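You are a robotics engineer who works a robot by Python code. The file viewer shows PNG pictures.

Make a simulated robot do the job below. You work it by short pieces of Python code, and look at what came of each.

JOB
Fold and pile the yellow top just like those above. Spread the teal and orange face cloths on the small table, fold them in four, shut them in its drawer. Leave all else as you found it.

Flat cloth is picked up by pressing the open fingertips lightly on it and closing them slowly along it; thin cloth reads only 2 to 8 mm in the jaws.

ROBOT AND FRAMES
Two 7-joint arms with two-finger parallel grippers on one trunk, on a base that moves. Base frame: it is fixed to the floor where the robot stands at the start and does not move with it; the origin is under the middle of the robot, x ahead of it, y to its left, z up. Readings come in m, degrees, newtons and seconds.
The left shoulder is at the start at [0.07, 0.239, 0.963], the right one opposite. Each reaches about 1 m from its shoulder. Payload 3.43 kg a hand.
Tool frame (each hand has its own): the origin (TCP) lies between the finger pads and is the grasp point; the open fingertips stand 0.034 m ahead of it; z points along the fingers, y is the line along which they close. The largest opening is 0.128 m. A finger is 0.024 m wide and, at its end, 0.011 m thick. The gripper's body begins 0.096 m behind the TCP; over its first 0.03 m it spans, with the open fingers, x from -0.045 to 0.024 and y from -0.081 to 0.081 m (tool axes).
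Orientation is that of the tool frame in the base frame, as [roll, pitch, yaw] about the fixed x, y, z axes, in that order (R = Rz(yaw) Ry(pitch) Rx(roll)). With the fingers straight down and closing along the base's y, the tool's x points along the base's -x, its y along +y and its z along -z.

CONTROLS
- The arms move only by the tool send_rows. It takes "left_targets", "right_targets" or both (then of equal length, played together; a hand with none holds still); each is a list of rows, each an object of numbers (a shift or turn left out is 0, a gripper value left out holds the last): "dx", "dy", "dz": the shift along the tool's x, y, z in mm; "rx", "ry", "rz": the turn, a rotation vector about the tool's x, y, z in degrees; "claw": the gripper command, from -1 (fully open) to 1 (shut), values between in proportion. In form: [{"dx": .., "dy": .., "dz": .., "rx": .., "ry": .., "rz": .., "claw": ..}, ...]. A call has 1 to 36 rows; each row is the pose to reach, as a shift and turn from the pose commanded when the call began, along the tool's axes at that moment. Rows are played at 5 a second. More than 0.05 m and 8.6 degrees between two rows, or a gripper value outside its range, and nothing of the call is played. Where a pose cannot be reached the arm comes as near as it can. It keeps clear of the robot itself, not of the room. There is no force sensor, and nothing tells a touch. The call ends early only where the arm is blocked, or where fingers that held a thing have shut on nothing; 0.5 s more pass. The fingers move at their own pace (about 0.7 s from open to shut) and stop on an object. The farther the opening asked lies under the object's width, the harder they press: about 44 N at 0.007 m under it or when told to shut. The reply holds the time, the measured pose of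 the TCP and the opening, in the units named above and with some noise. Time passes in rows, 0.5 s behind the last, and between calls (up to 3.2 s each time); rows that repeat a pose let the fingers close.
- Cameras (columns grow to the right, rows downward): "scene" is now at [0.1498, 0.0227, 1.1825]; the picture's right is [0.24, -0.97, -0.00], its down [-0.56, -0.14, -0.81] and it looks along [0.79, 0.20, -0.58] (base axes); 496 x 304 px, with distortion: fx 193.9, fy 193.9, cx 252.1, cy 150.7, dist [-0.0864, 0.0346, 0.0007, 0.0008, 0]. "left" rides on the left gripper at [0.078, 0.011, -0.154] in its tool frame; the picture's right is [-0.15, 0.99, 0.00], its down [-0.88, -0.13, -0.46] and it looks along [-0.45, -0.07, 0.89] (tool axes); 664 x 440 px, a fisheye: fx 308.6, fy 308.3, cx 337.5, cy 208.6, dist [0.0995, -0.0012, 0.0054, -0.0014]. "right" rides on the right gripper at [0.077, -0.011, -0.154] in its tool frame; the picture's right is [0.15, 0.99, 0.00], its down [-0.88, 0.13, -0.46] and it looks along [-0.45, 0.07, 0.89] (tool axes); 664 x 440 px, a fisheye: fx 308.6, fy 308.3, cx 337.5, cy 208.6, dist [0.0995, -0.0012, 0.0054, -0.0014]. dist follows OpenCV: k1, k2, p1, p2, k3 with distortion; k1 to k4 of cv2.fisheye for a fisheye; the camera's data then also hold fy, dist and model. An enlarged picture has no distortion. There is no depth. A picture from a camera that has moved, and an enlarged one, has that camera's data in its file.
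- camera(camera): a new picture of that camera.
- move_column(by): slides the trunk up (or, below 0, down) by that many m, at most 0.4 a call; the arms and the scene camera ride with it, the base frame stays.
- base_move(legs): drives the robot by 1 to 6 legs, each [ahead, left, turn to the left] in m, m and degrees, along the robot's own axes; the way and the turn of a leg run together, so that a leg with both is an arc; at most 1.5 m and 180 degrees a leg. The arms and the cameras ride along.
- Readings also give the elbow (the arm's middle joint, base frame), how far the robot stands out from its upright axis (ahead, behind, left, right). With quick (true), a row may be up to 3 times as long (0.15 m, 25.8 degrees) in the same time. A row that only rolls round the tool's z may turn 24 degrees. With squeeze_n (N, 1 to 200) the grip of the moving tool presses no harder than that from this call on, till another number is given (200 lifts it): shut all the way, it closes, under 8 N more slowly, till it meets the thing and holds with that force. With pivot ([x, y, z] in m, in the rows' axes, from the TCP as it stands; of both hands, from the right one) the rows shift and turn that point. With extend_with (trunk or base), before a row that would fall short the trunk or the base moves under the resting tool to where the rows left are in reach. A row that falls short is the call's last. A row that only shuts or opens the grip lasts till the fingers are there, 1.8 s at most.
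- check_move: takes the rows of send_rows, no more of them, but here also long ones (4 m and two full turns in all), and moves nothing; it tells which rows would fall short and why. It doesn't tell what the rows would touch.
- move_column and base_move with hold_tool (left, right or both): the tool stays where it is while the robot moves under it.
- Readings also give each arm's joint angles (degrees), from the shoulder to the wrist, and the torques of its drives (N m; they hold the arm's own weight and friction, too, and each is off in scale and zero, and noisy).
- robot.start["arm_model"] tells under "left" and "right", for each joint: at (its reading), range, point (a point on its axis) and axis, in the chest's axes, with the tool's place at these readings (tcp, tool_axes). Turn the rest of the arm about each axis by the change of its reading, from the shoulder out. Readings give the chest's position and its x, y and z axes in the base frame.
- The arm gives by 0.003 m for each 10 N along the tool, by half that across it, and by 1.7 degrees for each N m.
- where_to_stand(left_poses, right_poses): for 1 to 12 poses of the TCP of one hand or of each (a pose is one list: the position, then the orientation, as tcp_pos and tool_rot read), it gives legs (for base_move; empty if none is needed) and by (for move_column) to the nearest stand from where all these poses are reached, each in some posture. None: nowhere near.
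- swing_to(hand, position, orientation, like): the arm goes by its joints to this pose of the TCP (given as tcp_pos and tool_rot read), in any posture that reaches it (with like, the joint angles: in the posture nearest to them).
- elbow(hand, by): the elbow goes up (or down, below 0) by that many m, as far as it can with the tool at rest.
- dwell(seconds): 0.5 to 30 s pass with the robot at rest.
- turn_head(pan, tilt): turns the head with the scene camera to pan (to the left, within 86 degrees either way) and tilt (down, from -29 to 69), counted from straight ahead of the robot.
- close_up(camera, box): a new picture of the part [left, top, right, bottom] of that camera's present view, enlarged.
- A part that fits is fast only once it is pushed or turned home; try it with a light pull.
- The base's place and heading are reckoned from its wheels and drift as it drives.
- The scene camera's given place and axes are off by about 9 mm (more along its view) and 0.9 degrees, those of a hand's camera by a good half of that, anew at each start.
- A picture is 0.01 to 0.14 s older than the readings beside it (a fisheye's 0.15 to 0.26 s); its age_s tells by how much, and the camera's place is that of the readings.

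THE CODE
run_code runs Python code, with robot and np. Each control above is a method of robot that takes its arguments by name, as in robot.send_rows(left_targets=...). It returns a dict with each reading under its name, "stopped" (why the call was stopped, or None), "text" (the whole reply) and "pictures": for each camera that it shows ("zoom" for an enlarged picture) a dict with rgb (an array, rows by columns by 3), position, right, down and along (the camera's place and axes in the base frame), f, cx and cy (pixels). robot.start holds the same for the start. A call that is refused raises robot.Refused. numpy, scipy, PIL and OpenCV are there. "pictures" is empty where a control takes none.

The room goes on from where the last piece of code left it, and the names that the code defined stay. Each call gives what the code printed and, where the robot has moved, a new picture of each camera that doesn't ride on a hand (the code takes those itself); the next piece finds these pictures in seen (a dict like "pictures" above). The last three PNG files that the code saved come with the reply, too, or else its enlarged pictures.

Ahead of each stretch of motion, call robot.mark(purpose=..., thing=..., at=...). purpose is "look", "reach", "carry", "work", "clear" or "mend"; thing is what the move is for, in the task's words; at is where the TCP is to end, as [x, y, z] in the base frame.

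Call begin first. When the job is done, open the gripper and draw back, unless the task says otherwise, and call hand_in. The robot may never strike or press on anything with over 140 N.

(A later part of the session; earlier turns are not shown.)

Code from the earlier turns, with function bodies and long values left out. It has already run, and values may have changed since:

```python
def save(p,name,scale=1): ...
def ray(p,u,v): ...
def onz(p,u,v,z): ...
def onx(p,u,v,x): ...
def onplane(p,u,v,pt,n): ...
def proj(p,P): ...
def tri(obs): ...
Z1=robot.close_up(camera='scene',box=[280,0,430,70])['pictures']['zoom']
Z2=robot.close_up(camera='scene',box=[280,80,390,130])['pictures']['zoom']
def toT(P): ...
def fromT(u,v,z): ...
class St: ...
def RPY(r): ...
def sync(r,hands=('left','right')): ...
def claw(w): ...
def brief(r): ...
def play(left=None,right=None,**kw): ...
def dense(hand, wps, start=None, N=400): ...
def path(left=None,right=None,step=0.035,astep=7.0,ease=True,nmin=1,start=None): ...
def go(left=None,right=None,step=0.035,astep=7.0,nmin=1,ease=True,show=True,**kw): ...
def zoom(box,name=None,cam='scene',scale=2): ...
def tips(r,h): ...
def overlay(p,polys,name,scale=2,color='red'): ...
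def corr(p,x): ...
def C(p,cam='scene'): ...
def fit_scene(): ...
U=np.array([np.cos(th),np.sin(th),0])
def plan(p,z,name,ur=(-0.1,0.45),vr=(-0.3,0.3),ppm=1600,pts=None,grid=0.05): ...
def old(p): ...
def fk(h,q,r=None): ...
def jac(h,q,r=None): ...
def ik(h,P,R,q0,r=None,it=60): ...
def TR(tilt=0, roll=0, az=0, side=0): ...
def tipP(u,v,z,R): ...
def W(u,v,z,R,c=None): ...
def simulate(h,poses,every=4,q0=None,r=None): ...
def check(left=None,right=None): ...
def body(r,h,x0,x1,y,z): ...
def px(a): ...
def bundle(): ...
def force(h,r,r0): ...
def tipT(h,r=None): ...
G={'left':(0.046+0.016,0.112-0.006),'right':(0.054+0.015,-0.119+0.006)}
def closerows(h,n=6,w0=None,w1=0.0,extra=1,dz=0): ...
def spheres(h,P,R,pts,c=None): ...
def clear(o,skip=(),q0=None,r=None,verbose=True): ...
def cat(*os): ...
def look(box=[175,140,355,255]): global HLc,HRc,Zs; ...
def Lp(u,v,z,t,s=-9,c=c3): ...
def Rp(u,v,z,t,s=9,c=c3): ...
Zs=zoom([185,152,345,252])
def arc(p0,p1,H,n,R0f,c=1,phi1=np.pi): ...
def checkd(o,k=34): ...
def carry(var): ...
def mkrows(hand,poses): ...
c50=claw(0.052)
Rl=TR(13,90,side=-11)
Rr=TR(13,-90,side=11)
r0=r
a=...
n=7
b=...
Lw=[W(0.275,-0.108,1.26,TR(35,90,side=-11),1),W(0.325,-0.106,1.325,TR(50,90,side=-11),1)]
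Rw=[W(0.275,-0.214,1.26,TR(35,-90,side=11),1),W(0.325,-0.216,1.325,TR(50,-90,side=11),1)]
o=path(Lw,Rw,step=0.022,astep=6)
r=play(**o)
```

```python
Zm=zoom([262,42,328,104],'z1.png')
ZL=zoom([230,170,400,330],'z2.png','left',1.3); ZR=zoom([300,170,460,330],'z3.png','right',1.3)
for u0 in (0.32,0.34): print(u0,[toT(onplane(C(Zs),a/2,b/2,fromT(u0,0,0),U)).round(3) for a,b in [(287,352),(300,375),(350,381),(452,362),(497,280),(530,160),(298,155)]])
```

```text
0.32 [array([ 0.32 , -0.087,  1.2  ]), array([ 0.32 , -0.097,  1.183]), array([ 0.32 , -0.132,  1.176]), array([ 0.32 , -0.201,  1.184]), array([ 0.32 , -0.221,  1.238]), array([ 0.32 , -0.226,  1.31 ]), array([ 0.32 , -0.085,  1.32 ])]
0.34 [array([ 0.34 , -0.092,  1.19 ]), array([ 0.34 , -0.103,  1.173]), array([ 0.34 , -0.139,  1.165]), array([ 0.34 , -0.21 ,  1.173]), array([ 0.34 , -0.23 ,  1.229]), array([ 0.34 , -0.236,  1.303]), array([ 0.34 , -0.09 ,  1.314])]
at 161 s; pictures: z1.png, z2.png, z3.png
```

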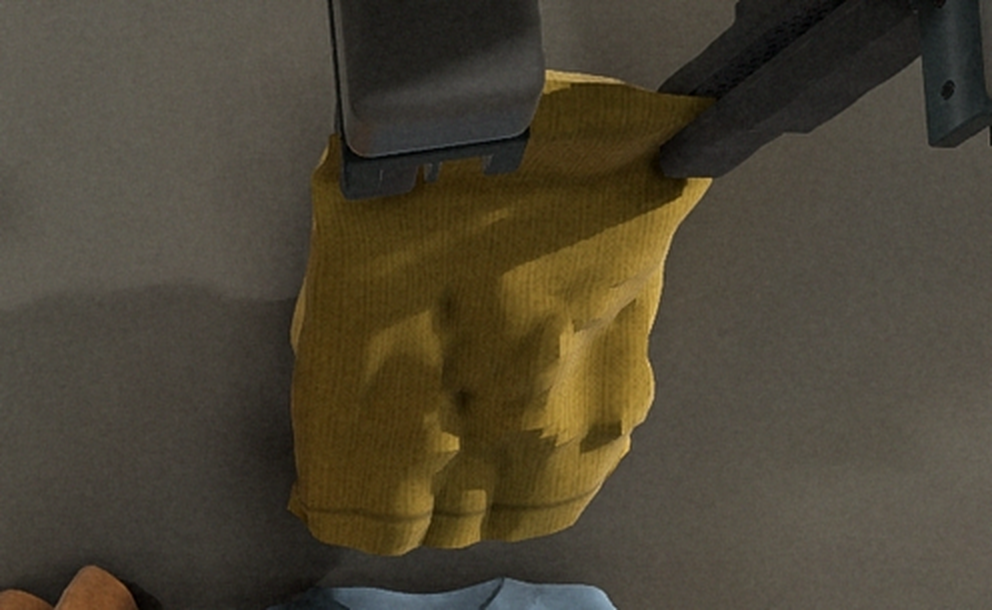

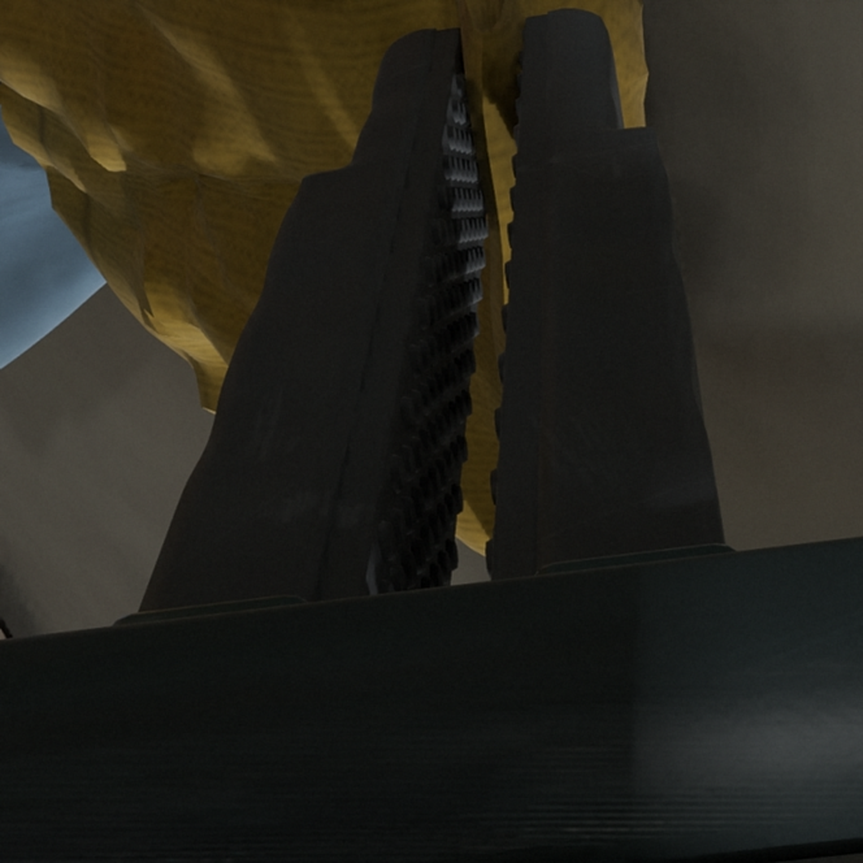

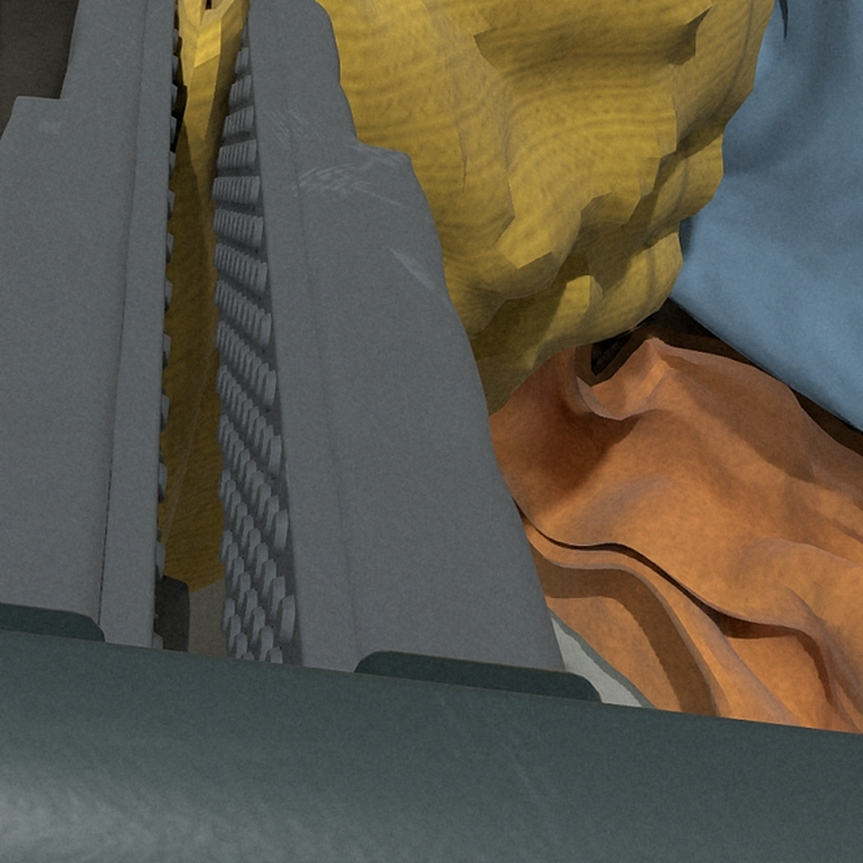

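```python
wp=[(0.352,1.305,55),(0.35,1.281,55),(0.30,1.266,50),(0.253,1.23,42),(0.222,1.188,30),(0.212,1.162,22)]
Lw=[W(u,-0.105,z,TR(t,90,side=-11),1) for u,z,t in wp]; Rw=[W(u,-0.215,z,TR(t,-90,side=11),1) for u,z,t in wp]
o=path(Lw,Rw,step=0.014,astep=5); clear(o); checkd(o)
robot.mark(purpose='carry',thing='the folded yellow top',at=list(map(float,Rw[-1][0])))
r=play(**o); brief(r)
look([258,78,350,138]); zoom([200,80,560,320],'z1.png','left',1.3); zoom([130,80,490,320],'z2.png','right',1.3)
```

```text
left joint margins [ 48.  14.  31.  61.  67.  54. 162.] end [ 113.   -6. -108.   76.   97.  -61.  -10.]
right joint margins [ 81.  74.  82.  34.  82.  28. 120.] end [ 83.  56. -65. 104.  82. -87. -45.]
{('left', 'high'): (0.056, 'fore', 18)}
every row is in reach
t 165.1 stopped None
 left T[ 0.1986 -0.0991  1.1931] rot[157.4  10.1  91.1] w 0.0073 elbowT [-0.0045  0.2631  1.471 ] q[ 113.4   -5.8 -107.8   77.2   96.8  -61.7   -9. ]
 right T[ 0.1983 -0.2213  1.1934] rot[-157.5   10.1  -80.3] w 0.0073 elbowT [-0.1266 -0.4797  1.294 ] q[ 83.   55.8 -64.2 105.   82.2 -87.3 -44.6]
at 166 s; pictures: scene, z3.png, z1.png, z2.png
```

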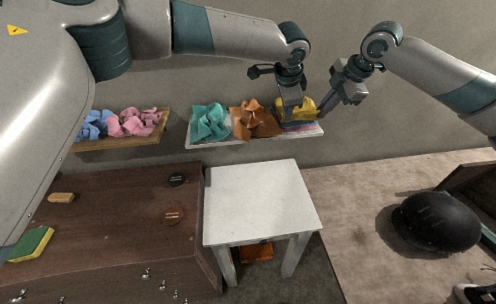

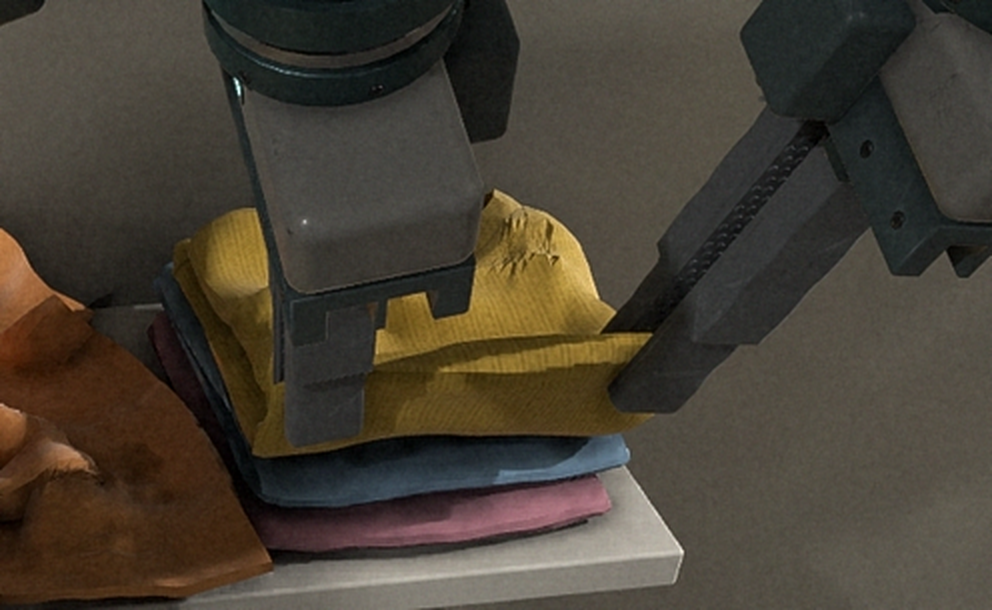

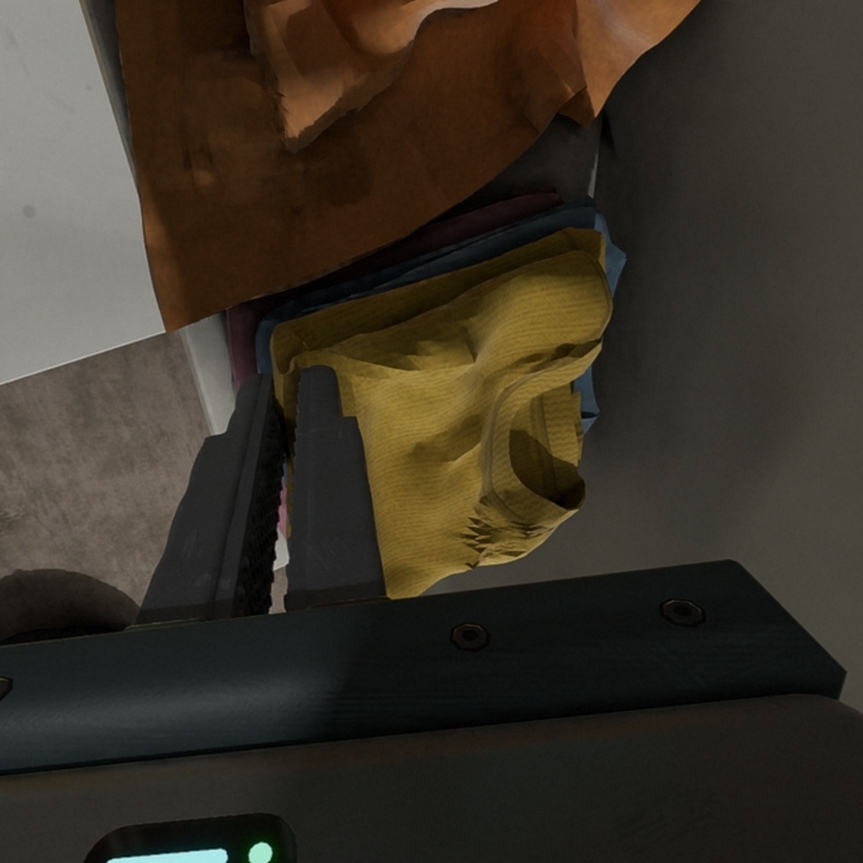

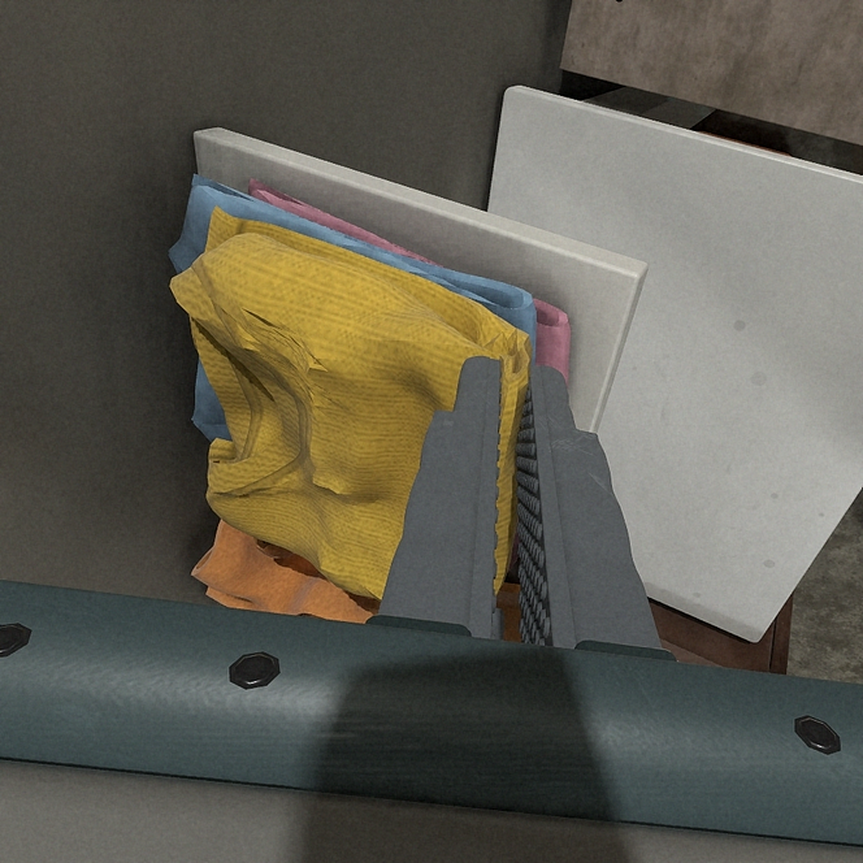

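```python
Rl=TR(13,90,side=-11);Rr=TR(13,-90,side=11)
a=path([W(0.216,-0.105,1.144,Rl,1)],[W(0.216,-0.215,1.144,Rr,1)],step=0.007,astep=4,ease=False)
n=6
b={'left':[W(0.216+0.018*(i+1)/n,-0.105,1.144+0.001*(i+1)/n,Rl,claw(0.009+0.036*(i+1)/n)) for i in range(n)],
   'right':[W(0.216+0.018*(i+1)/n,-0.215,1.144+0.001*(i+1)/n,Rr,claw(0.009+0.036*(i+1)/n)) for i in range(n)]}
c45=claw(0.045)
c=path([W(0.236,-0.105,1.17,Rl,c45),W(0.24,-0.105,1.205,TR(16,90,side=-11),c45)],[W(0.236,-0.215,1.17,Rr,c45),W(0.24,-0.215,1.205,TR(16,-90,side=11),c45)],step=0.018,start={h:b[h][-1] for h in b})
o=cat(a,b,c); clear(o)
r=play(**cat(a,b))
robot.mark(purpose='clear',thing='the folded yellow top',at=list(map(float,c['right'][-1][0])))
r=play(**c); brief(r)
look([258,78,350,138]); ZL=zoom([160,60,520,300],'z1.png','left',1.3); ZR=zoom([160,60,520,300],'z2.png','right',1.3)
```

```text
left joint margins [ 58.  14.  40.  57.  57.  44. 147.] end [ 112.   -9. -103.   60.  107.  -71.  -25.]
right joint margins [ 81.  72.  81.  43.  77.  20. 121.] end [ 89.  49. -65.  90.  87. -95. -51.]
{('left', 'high'): (0.049, 'fore', 12)}
t 169.5 stopped None
 left T[ 0.2305 -0.0991  1.2369] rot[163.9  10.7  92.2] w 0.0451 elbowT [-0.0063  0.2442  1.465 ] q[ 112.3   -8.3 -103.3   60.8  107.1  -70.4  -24.3]
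 right T[ 0.23   -0.2216  1.2372] rot[-163.8   10.3  -81.6] w 0.0451 elbowT [-0.0882 -0.4462  1.327 ] q[ 90.   49.1 -65.9  91.1  87.7 -95.  -49.7]
at 170 s; pictures: scene, z3.png, z1.png, z2.png
```

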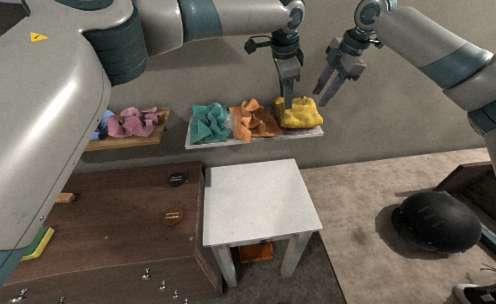

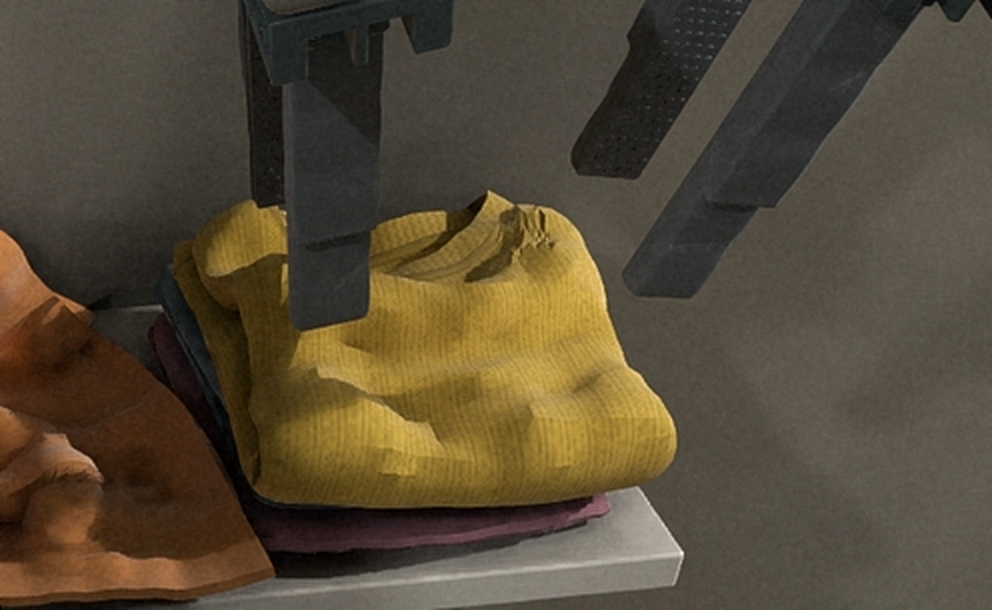

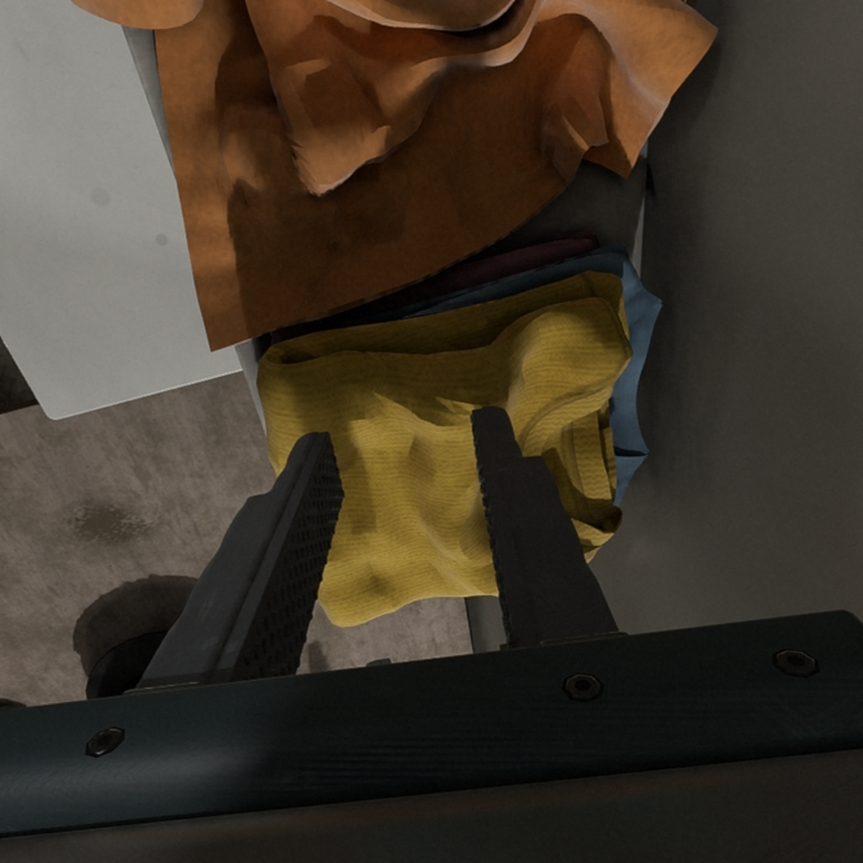

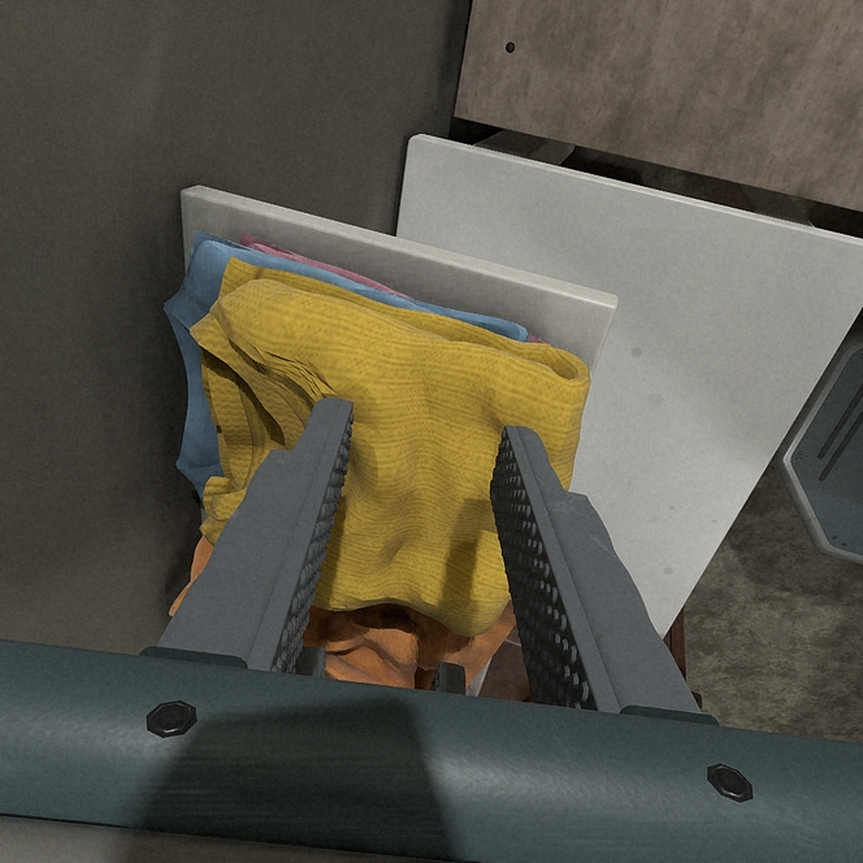

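```python
plan(C(HRc,'right'),1.142,'z2.png',ur=(0.12,0.42),vr=(-0.3,0.02),ppm=2600);plan(C(HLc,'left'),1.142,'z1.png',ur=(0.12,0.42),vr=(-0.3,0.02),ppm=2600)
def T2(*ob):
    X,e=tri([(C(p,c),(u+.5)/s-.5,(v+.5)/s-.5) for p,c,s,u,v in ob]); return toT(X).round(4),e
print('neck tip R',T2((Zs,'scene',2,490,191),(ZR,'right',1.3,188,328),(ZL,'left',1.3,621,509)))
print('hem L',T2((Zs,'scene',2,176,245),(ZL,'left',1.3,621,273)))
print('fold R',T2((Zs,'scene',2,676,440),(ZR,'right',1.3,588,372)))
print('fold L',T2((Zs,'scene',2,256,487),(ZL,'left',1.3,260,365)))
print('hump R',T2((Zs,'scene',2,535,235),(ZR,'right',1.3,305,375)))
```

```text
neck tip R (array([ 0.3503, -0.2097,  1.1604]), [0.0049, 0.001, 0.0048])
hem L (array([ 0.3488, -0.088 ,  1.1515]), [0.0003, 0.0003])
fold R (array([ 0.1967, -0.2287,  1.1459]), [0.0007, 0.0007])
fold L (array([ 0.2022, -0.0862,  1.1408]), [0.0032, 0.0032])
hump R (array([ 0.2947, -0.2099,  1.1728]), [0.0006, 0.0006])
at 170 s; pictures: z2.png, z1.png
```

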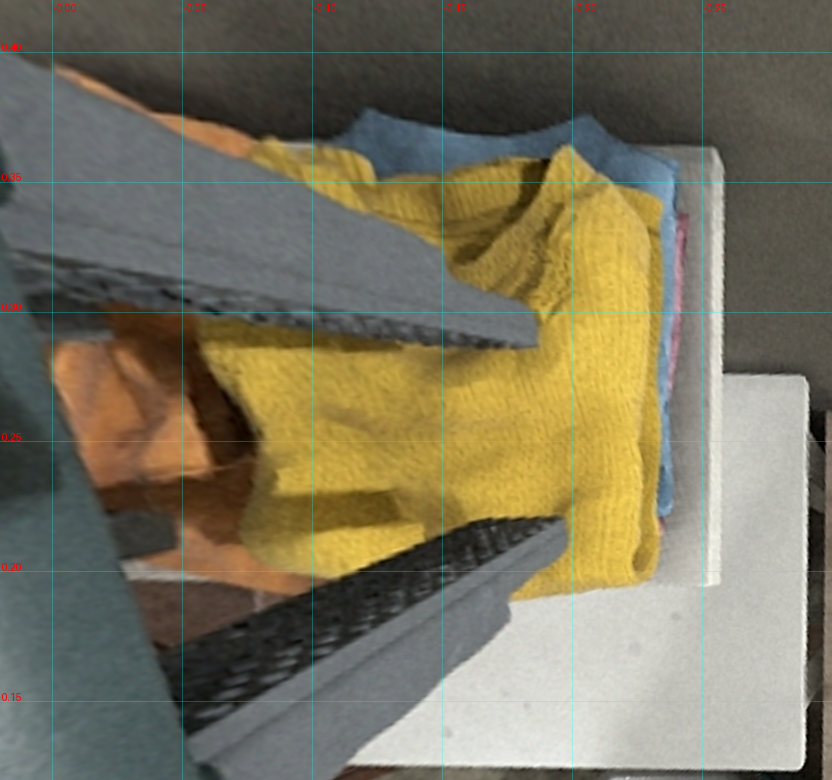

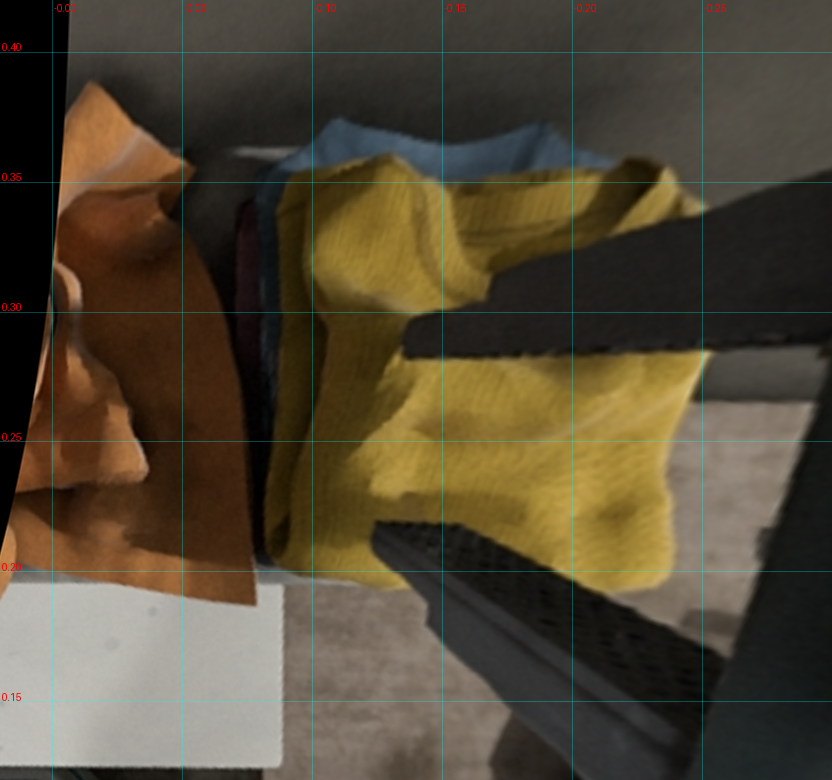

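```python
c20=claw(0.024)
Rl=TR(20,90,side=-11);Rr=TR(20,-90,side=11)
a=path([W(0.285,-0.113,1.195,Rl,c20),W(0.298,-0.114,1.146,Rl,c20)],[W(0.285,-0.207,1.195,Rr,c20),W(0.298,-0.206,1.146,Rr,c20)],step=0.016)
b=path([W(0.317,-0.108,1.146,Rl,c20)],[W(0.317,-0.21,1.146,Rr,c20)],step=0.006,ease=False,start={h:a[h][-1] for h in a})
c=path([W(0.316,-0.108,1.185,Rl,c20),W(0.27,-0.09,1.225,TR(24,90,side=-11),c20)],[W(0.316,-0.21,1.185,Rr,c20),W(0.27,-0.215,1.225,TR(24,-90,side=11),c20)],step=0.02,start={h:b[h][-1] for h in b})
o=cat(a,b,c); clear(o); checkd(o)
robot.mark(purpose='work',thing='pat the yellow top flat on the pile',at=list(map(float,b['right'][-1][0])))
r=play(**o); brief(r)
look([258,78,350,138]); ZL=zoom([160,60,520,300],'z1.png','left',1.3); ZR=zoom([160,60,520,300],'z2.png','right',1.3)
```

```text
left joint margins [ 56.   8.  40.  38.  57.  45. 135.] end [ 114.   -7. -106.   63.  102.  -66.  -23.]
right joint margins [ 80.  66.  79.  53.  77.  21. 114.] end [ 90.  49. -65.  91.  83. -90. -52.]
{('left', 'wall'): (0.047, 'body', 11), ('left', 'high'): (0.043, 'fore', 17), ('right', 'wall'): (0.047, 'body', 11), ('arms',): (0.042, 'body', 'body', 5)}
every row is in reach
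t 174.1 stopped None
 left T[ 0.2558 -0.0837  1.2558] rot[155.5  10.   90.8] w 0.0241 elbowT [-0.0089  0.2595  1.483 ] q[ 114.6   -6.2 -105.5   64.8  101.2  -65.6  -21.7]
 right T[ 0.2558 -0.2218  1.2552] rot[-155.7    9.9  -80.1] w 0.0241 elbowT [-0.0893 -0.4471  1.327 ] q[ 89.7  49.3 -64.5  91.8  82.7 -90.  -51. ]
at 174 s; pictures: scene, z3.png, z1.png, z2.png
```

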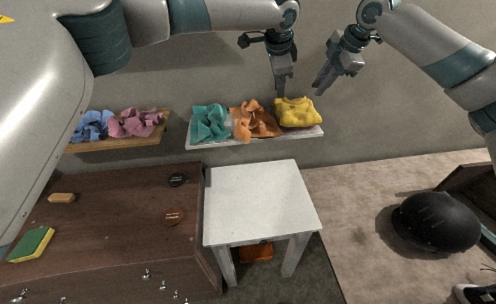

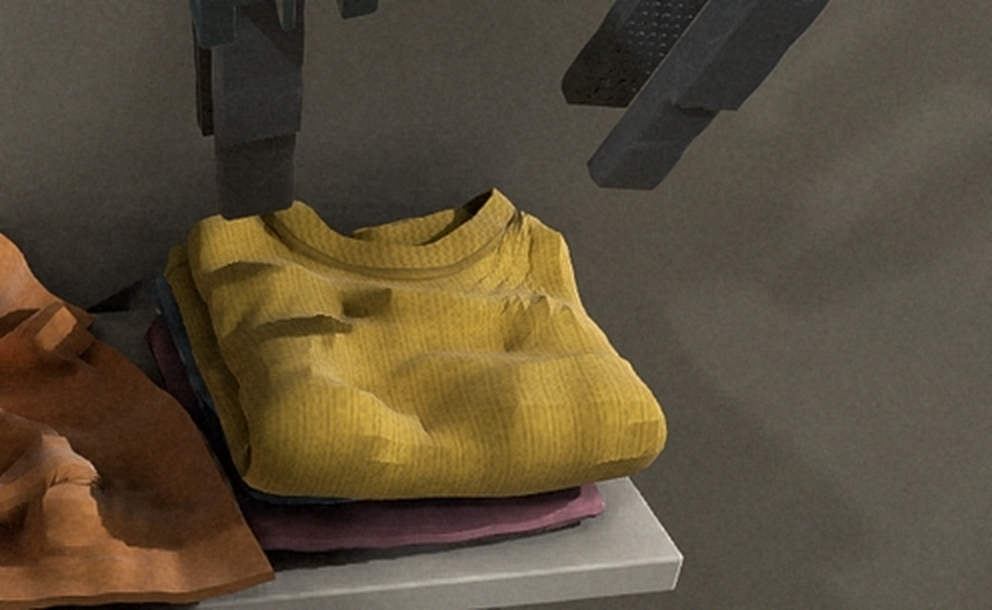

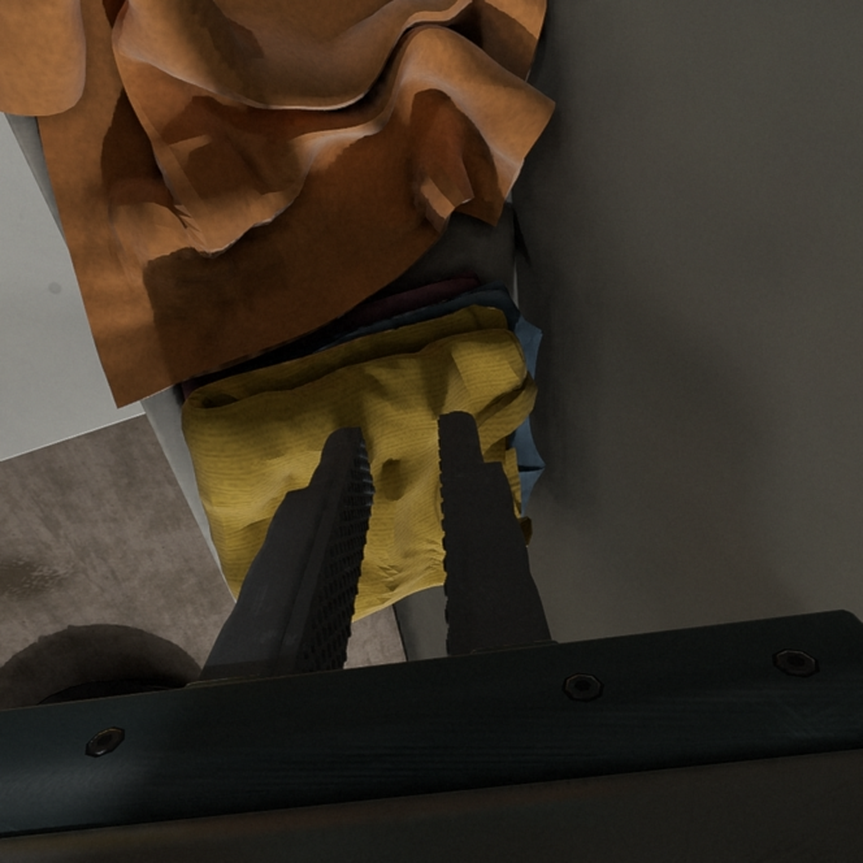

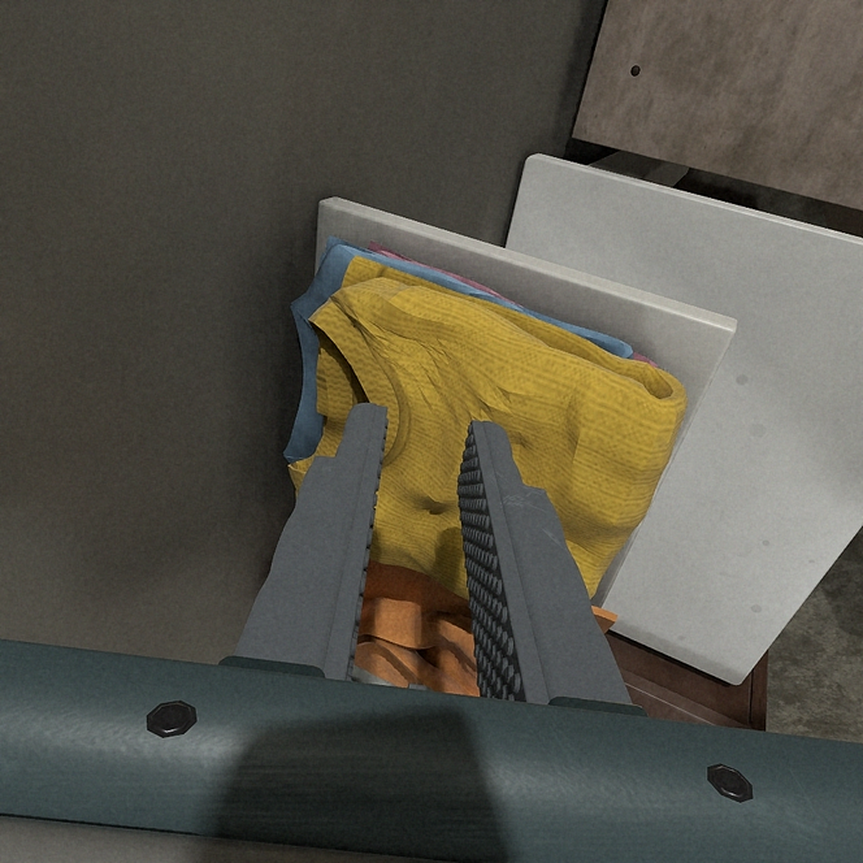

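```python
print('neck tip R',T2((Zs,'scene',2,494,188),(ZR,'right',1.3,308,319)))
print('fold R',T2((Zs,'scene',2,666,432),(ZR,'right',1.3,683,392)))
print('fold L',T2((Zs,'scene',2,246,480),(ZL,'left',1.3,184,403)))
print('hem L',T2((Zs,'scene',2,170,249),(ZL,'left',1.3,503,308)))
Zt=zoom([184,95,240,150],'z1.png'); Zo=zoom([224,92,290,146],'z2.png'); ZLo=zoom([100,0,420,200],'z3.png','left',1.6)
```

```text
neck tip R (array([ 0.3503, -0.2151,  1.166 ]), [0.0001, 0.0001])
fold R (array([ 0.2023, -0.2275,  1.1473]), [0.0008, 0.0008])
fold L (array([ 0.2104, -0.084 ,  1.1396]), [0.0021, 0.0021])
hem L (array([ 0.3526, -0.0871,  1.1498]), [0.0002, 0.0002])
at 174 s; pictures: z1.png, z2.png, z3.png
```

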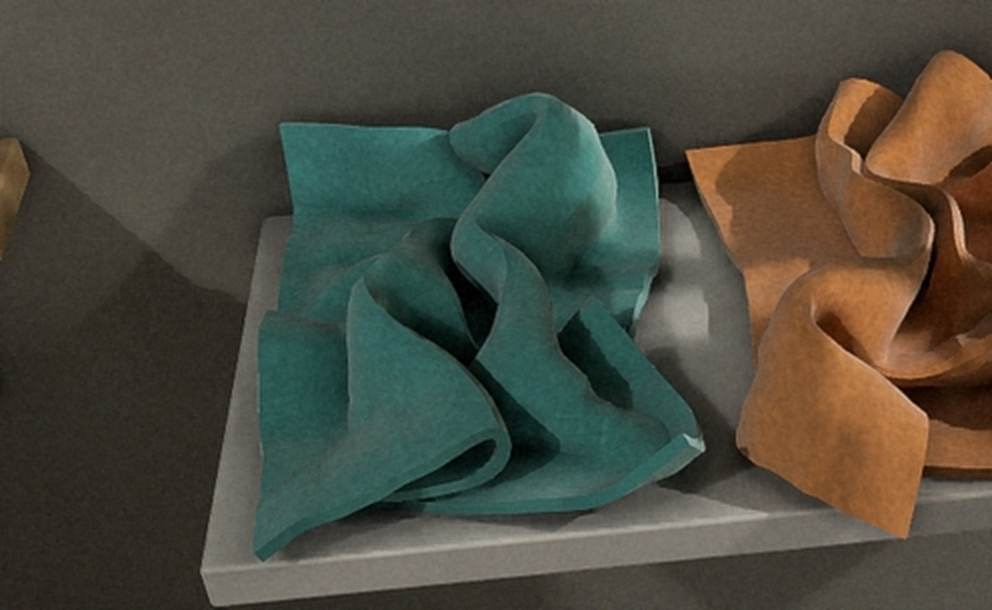

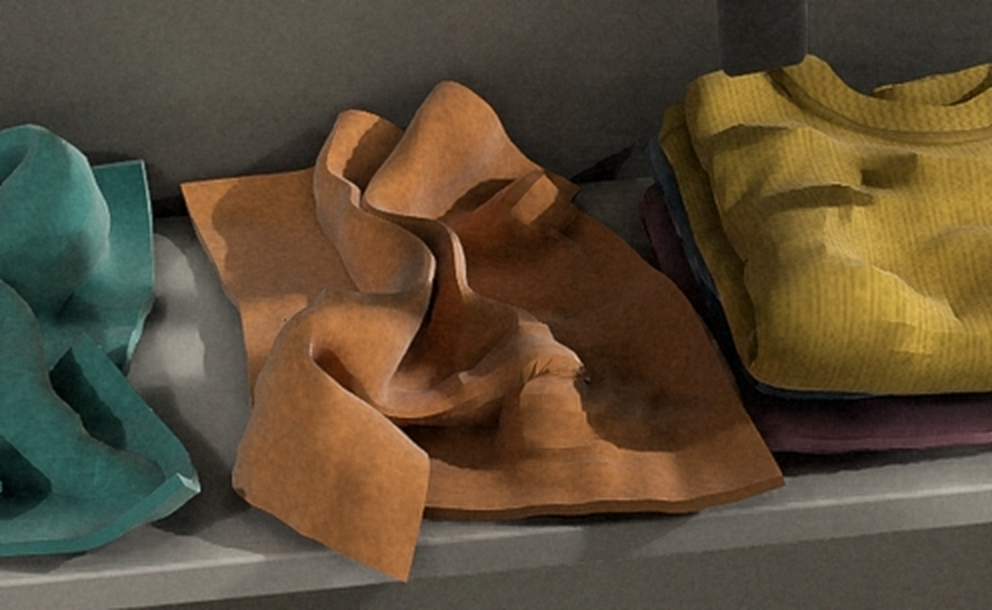

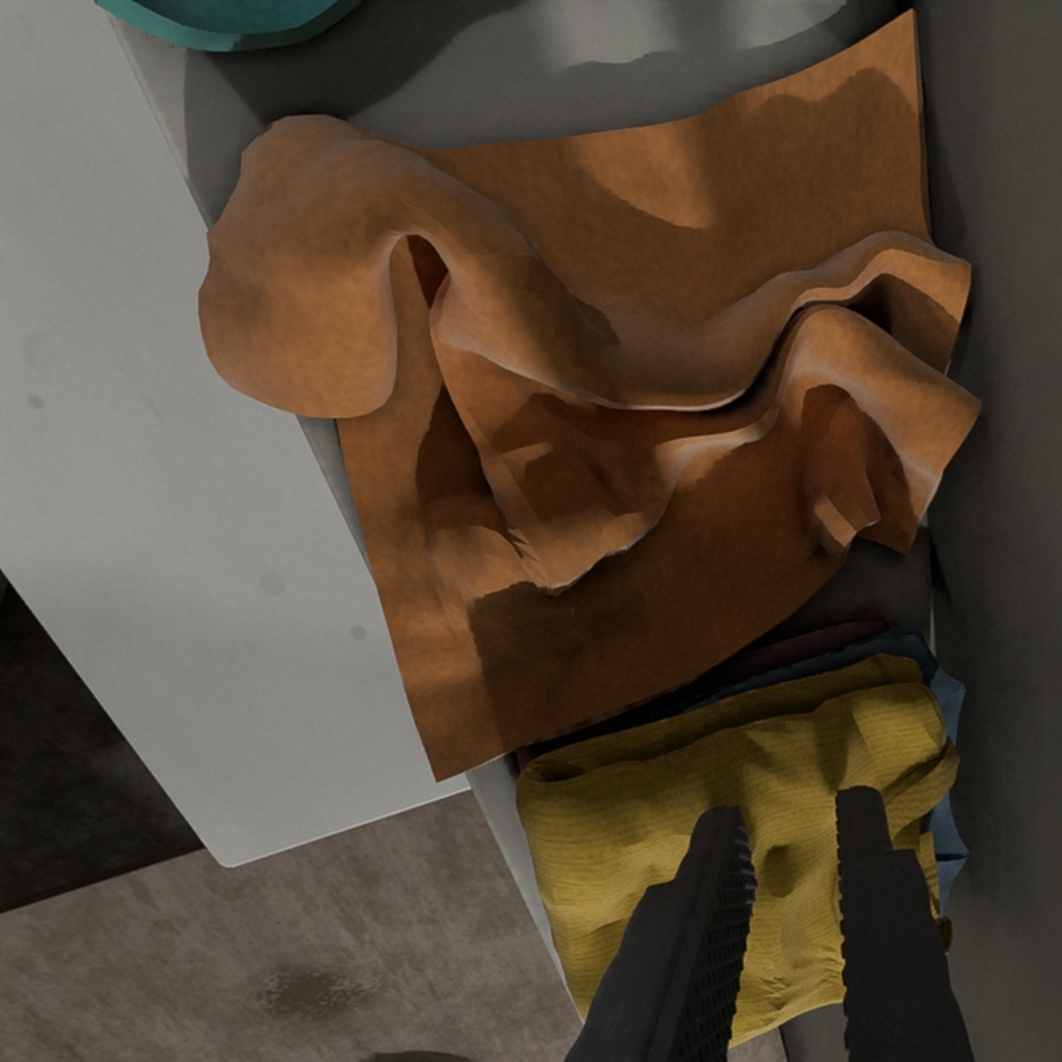

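```python
def T3(*ob):
    X,e=tri([(p,(u+.5)/s-.5,(v+.5)/s-.5) for p,s,u,v in ob]); return toT(X).round(4),e
cZo,cZt,cL=C(Zo),C(Zt),C(ZLo,'left')
print('or FR',T3((cZo,2,784,481),(cL,1.6,438,780)),T3((cZo,2,784,481),(old(Z1),1,310,117)))
print('or BL',T3((cZo,2,181,184),(cL,1.6,913,9)))
print('or BR',T3((cZo,2,579,187),(cL,1.6,907,553)))
print('or FL',T3((cZo,2,406,581),(old(Z2),2,416,376)),T3((cZo,2,406,581),(old(Z1),1,210,135)))
print('or FL2',T3((cZo,2,430,459),(old(Z2),2,429,320),(old(Z1),1,216,109)))
print('or FL3',T3((cZo,2,235,485),(old(Z2),2,324,345),(old(Z1),1,167,131)))
print('teal FR',T3((cZt,2,702,447),(old(Z1),1,163,113)),T3((cZt,2,702,447),(old(Z2),2,313,338)))
print('teal FL',T3((cZt,2,262,559),(old(Z1),1,57,134)))
print('teal BL',T3((cZt,2,280,124),(old(Z1),1,51,99)),'BR',T3((cZt,2,650,128),(old(Z2),2,270,221)))
ZLt=zoom([130,0,420,120],'z1.png','left',1.6)
save(Z1,'z2.png',2.5)
plan(C(HLc,'left'),1.115,'z3.png',ur=(0.12,0.42),vr=(-0.12,0.28),ppm=2600)
```

```text
or FR (array([ 0.1852, -0.0879,  1.1165]), [0.0005, 0.0005]) (array([ 0.1729, -0.0827,  1.1264]), [0.0004, 0.0004])
or BL (array([0.3865, 0.0791, 1.1166]), [0.0017, 0.0017])
or BR (array([ 0.3747, -0.063 ,  1.1093]), [0.0007, 0.0007])
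or FL (array([0.152 , 0.0329, 1.1225]), [0.0023, 0.0023]) (array([0.1671, 0.0298, 1.1084]), [0.0008, 0.0008])
or FL2 (array([0.1932, 0.0219, 1.1358]), [0.0051, 0.0047, 0.0022])
or FL3 (array([0.2181, 0.0741, 1.1104]), [0.0008, 0.0016, 0.0015])
teal FR (array([0.1918, 0.0867, 1.1306]), [0.0008, 0.0008]) (array([0.2004, 0.0858, 1.1236]), [0.0002, 0.0002])
teal FL (array([0.1867, 0.2176, 1.109 ]), [0.0, 0.0])
teal BL (array([0.3854, 0.2207, 1.1416]), [0.0007, 0.0007]) BR (array([0.3816, 0.0926, 1.1304]), [0.0001, 0.0001])
at 174 s; pictures: z1.png, z2.png, z3.png
```

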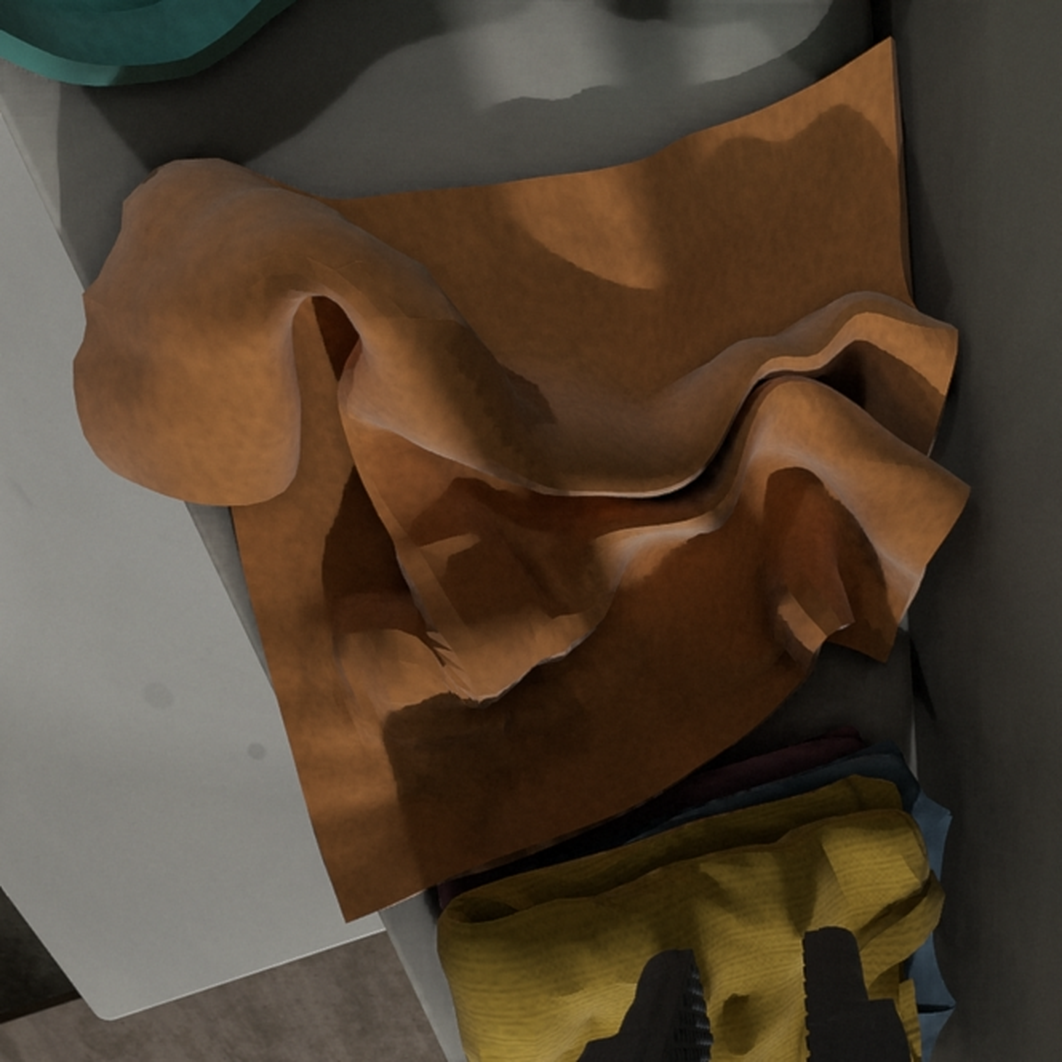

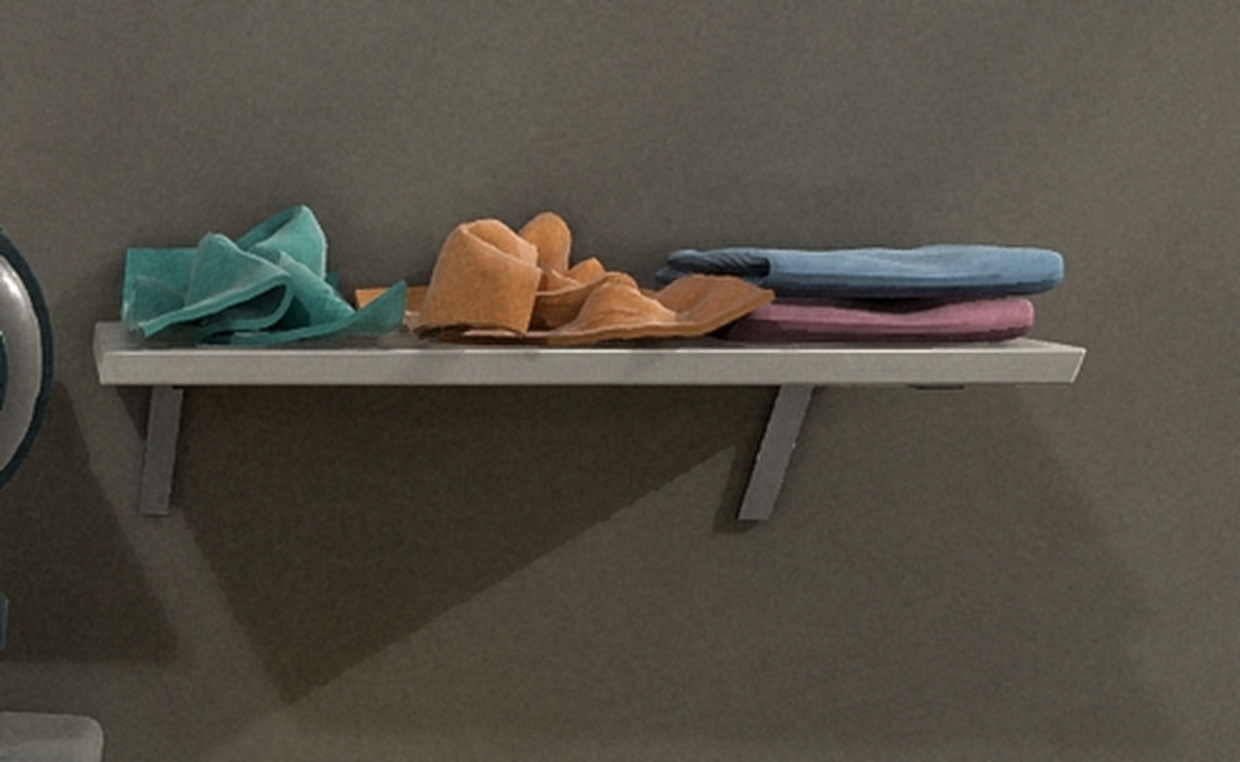

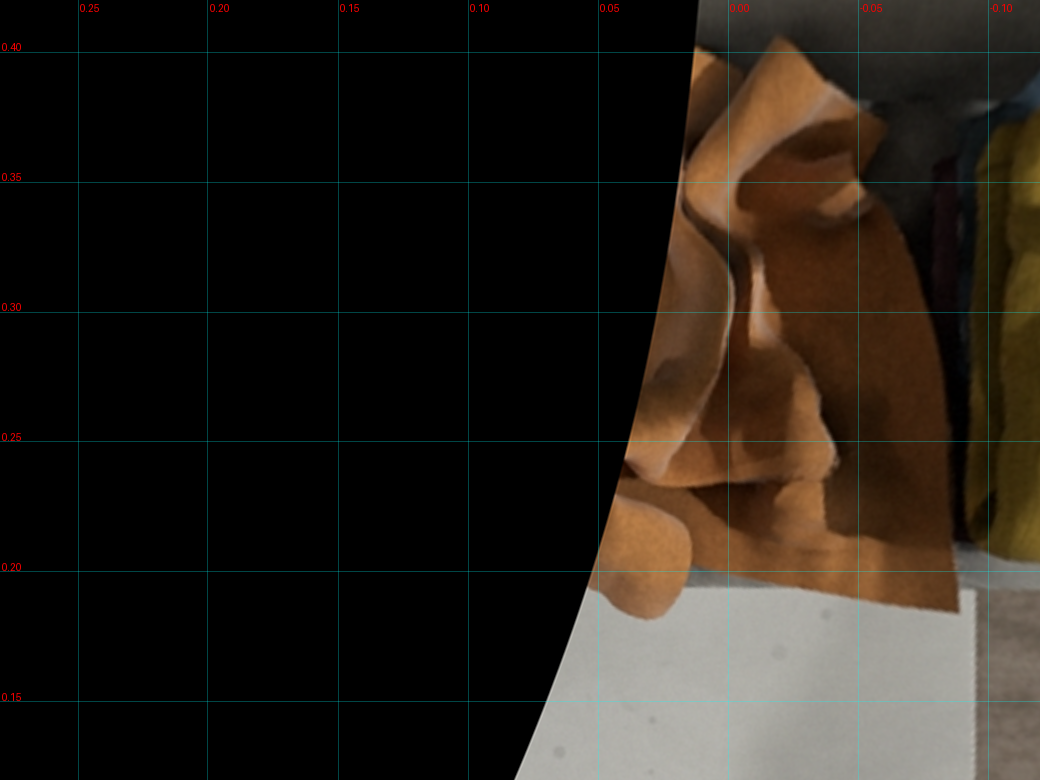

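```python
c40=claw(0.04)
Lw=[W(0.19,0.04,1.235,TR(35,90,side=-10),c40),W(0.15,0.17,1.20,TR(42,90,side=-8),c40),W(0.145,0.212,1.15,TR(45,90,side=-6),c40)]
Rw=[W(0.19,-0.14,1.235,TR(35,-90,side=11),c40),W(0.145,0.01,1.21,TR(48,-90,side=12),c40),W(0.14,0.08,1.16,TR(55,-90,side=12),c40)]
o=path(Lw,Rw,step=0.035); clear(o); checkd(o)
robot.mark(purpose='reach',thing='the front corners of the teal face cloth',at=list(map(float,tipP(0.2,0.212,1.11,TR(45,90)))))
r=play(**o); brief(r); r0=r
look([170,92,270,160]); ZL=zoom([230,60,520,300],'z1.png','left',1.5); ZR=zoom([140,60,430,300],'z2.png','right',1.5)
```

```text
left joint margins [ 42.  19.  22.   9.  64.  50. 147.] end [ 123.   31. -125.  135.   49.  -65.   25.]
right joint margins [ 81.  49.  66.   8.  82.  15. 123.] end [  81.   26.  -81.  136.   31. -100.    3.]
{('left', 'high'): (0.04, 'fore', 1)}
every row is in reach
t 178.4 stopped None
 left T[0.1213 0.2157 1.1738] rot[135.    4.4  91.2] w 0.0389 elbowT [-0.0696  0.5385  1.502 ] q[ 122.6   31.6 -123.7  135.3   49.5  -65.7   24.2]
 right T[0.113  0.0728 1.1786] rot[-124.6    6.9  -74.8] w 0.0392 elbowT [ 0.0031 -0.2992  1.254 ] q[  80.7   25.8  -79.8  136.4   31.7 -100.4    2.9]
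at 178 s; pictures: scene, z3.png, z1.png, z2.png
```

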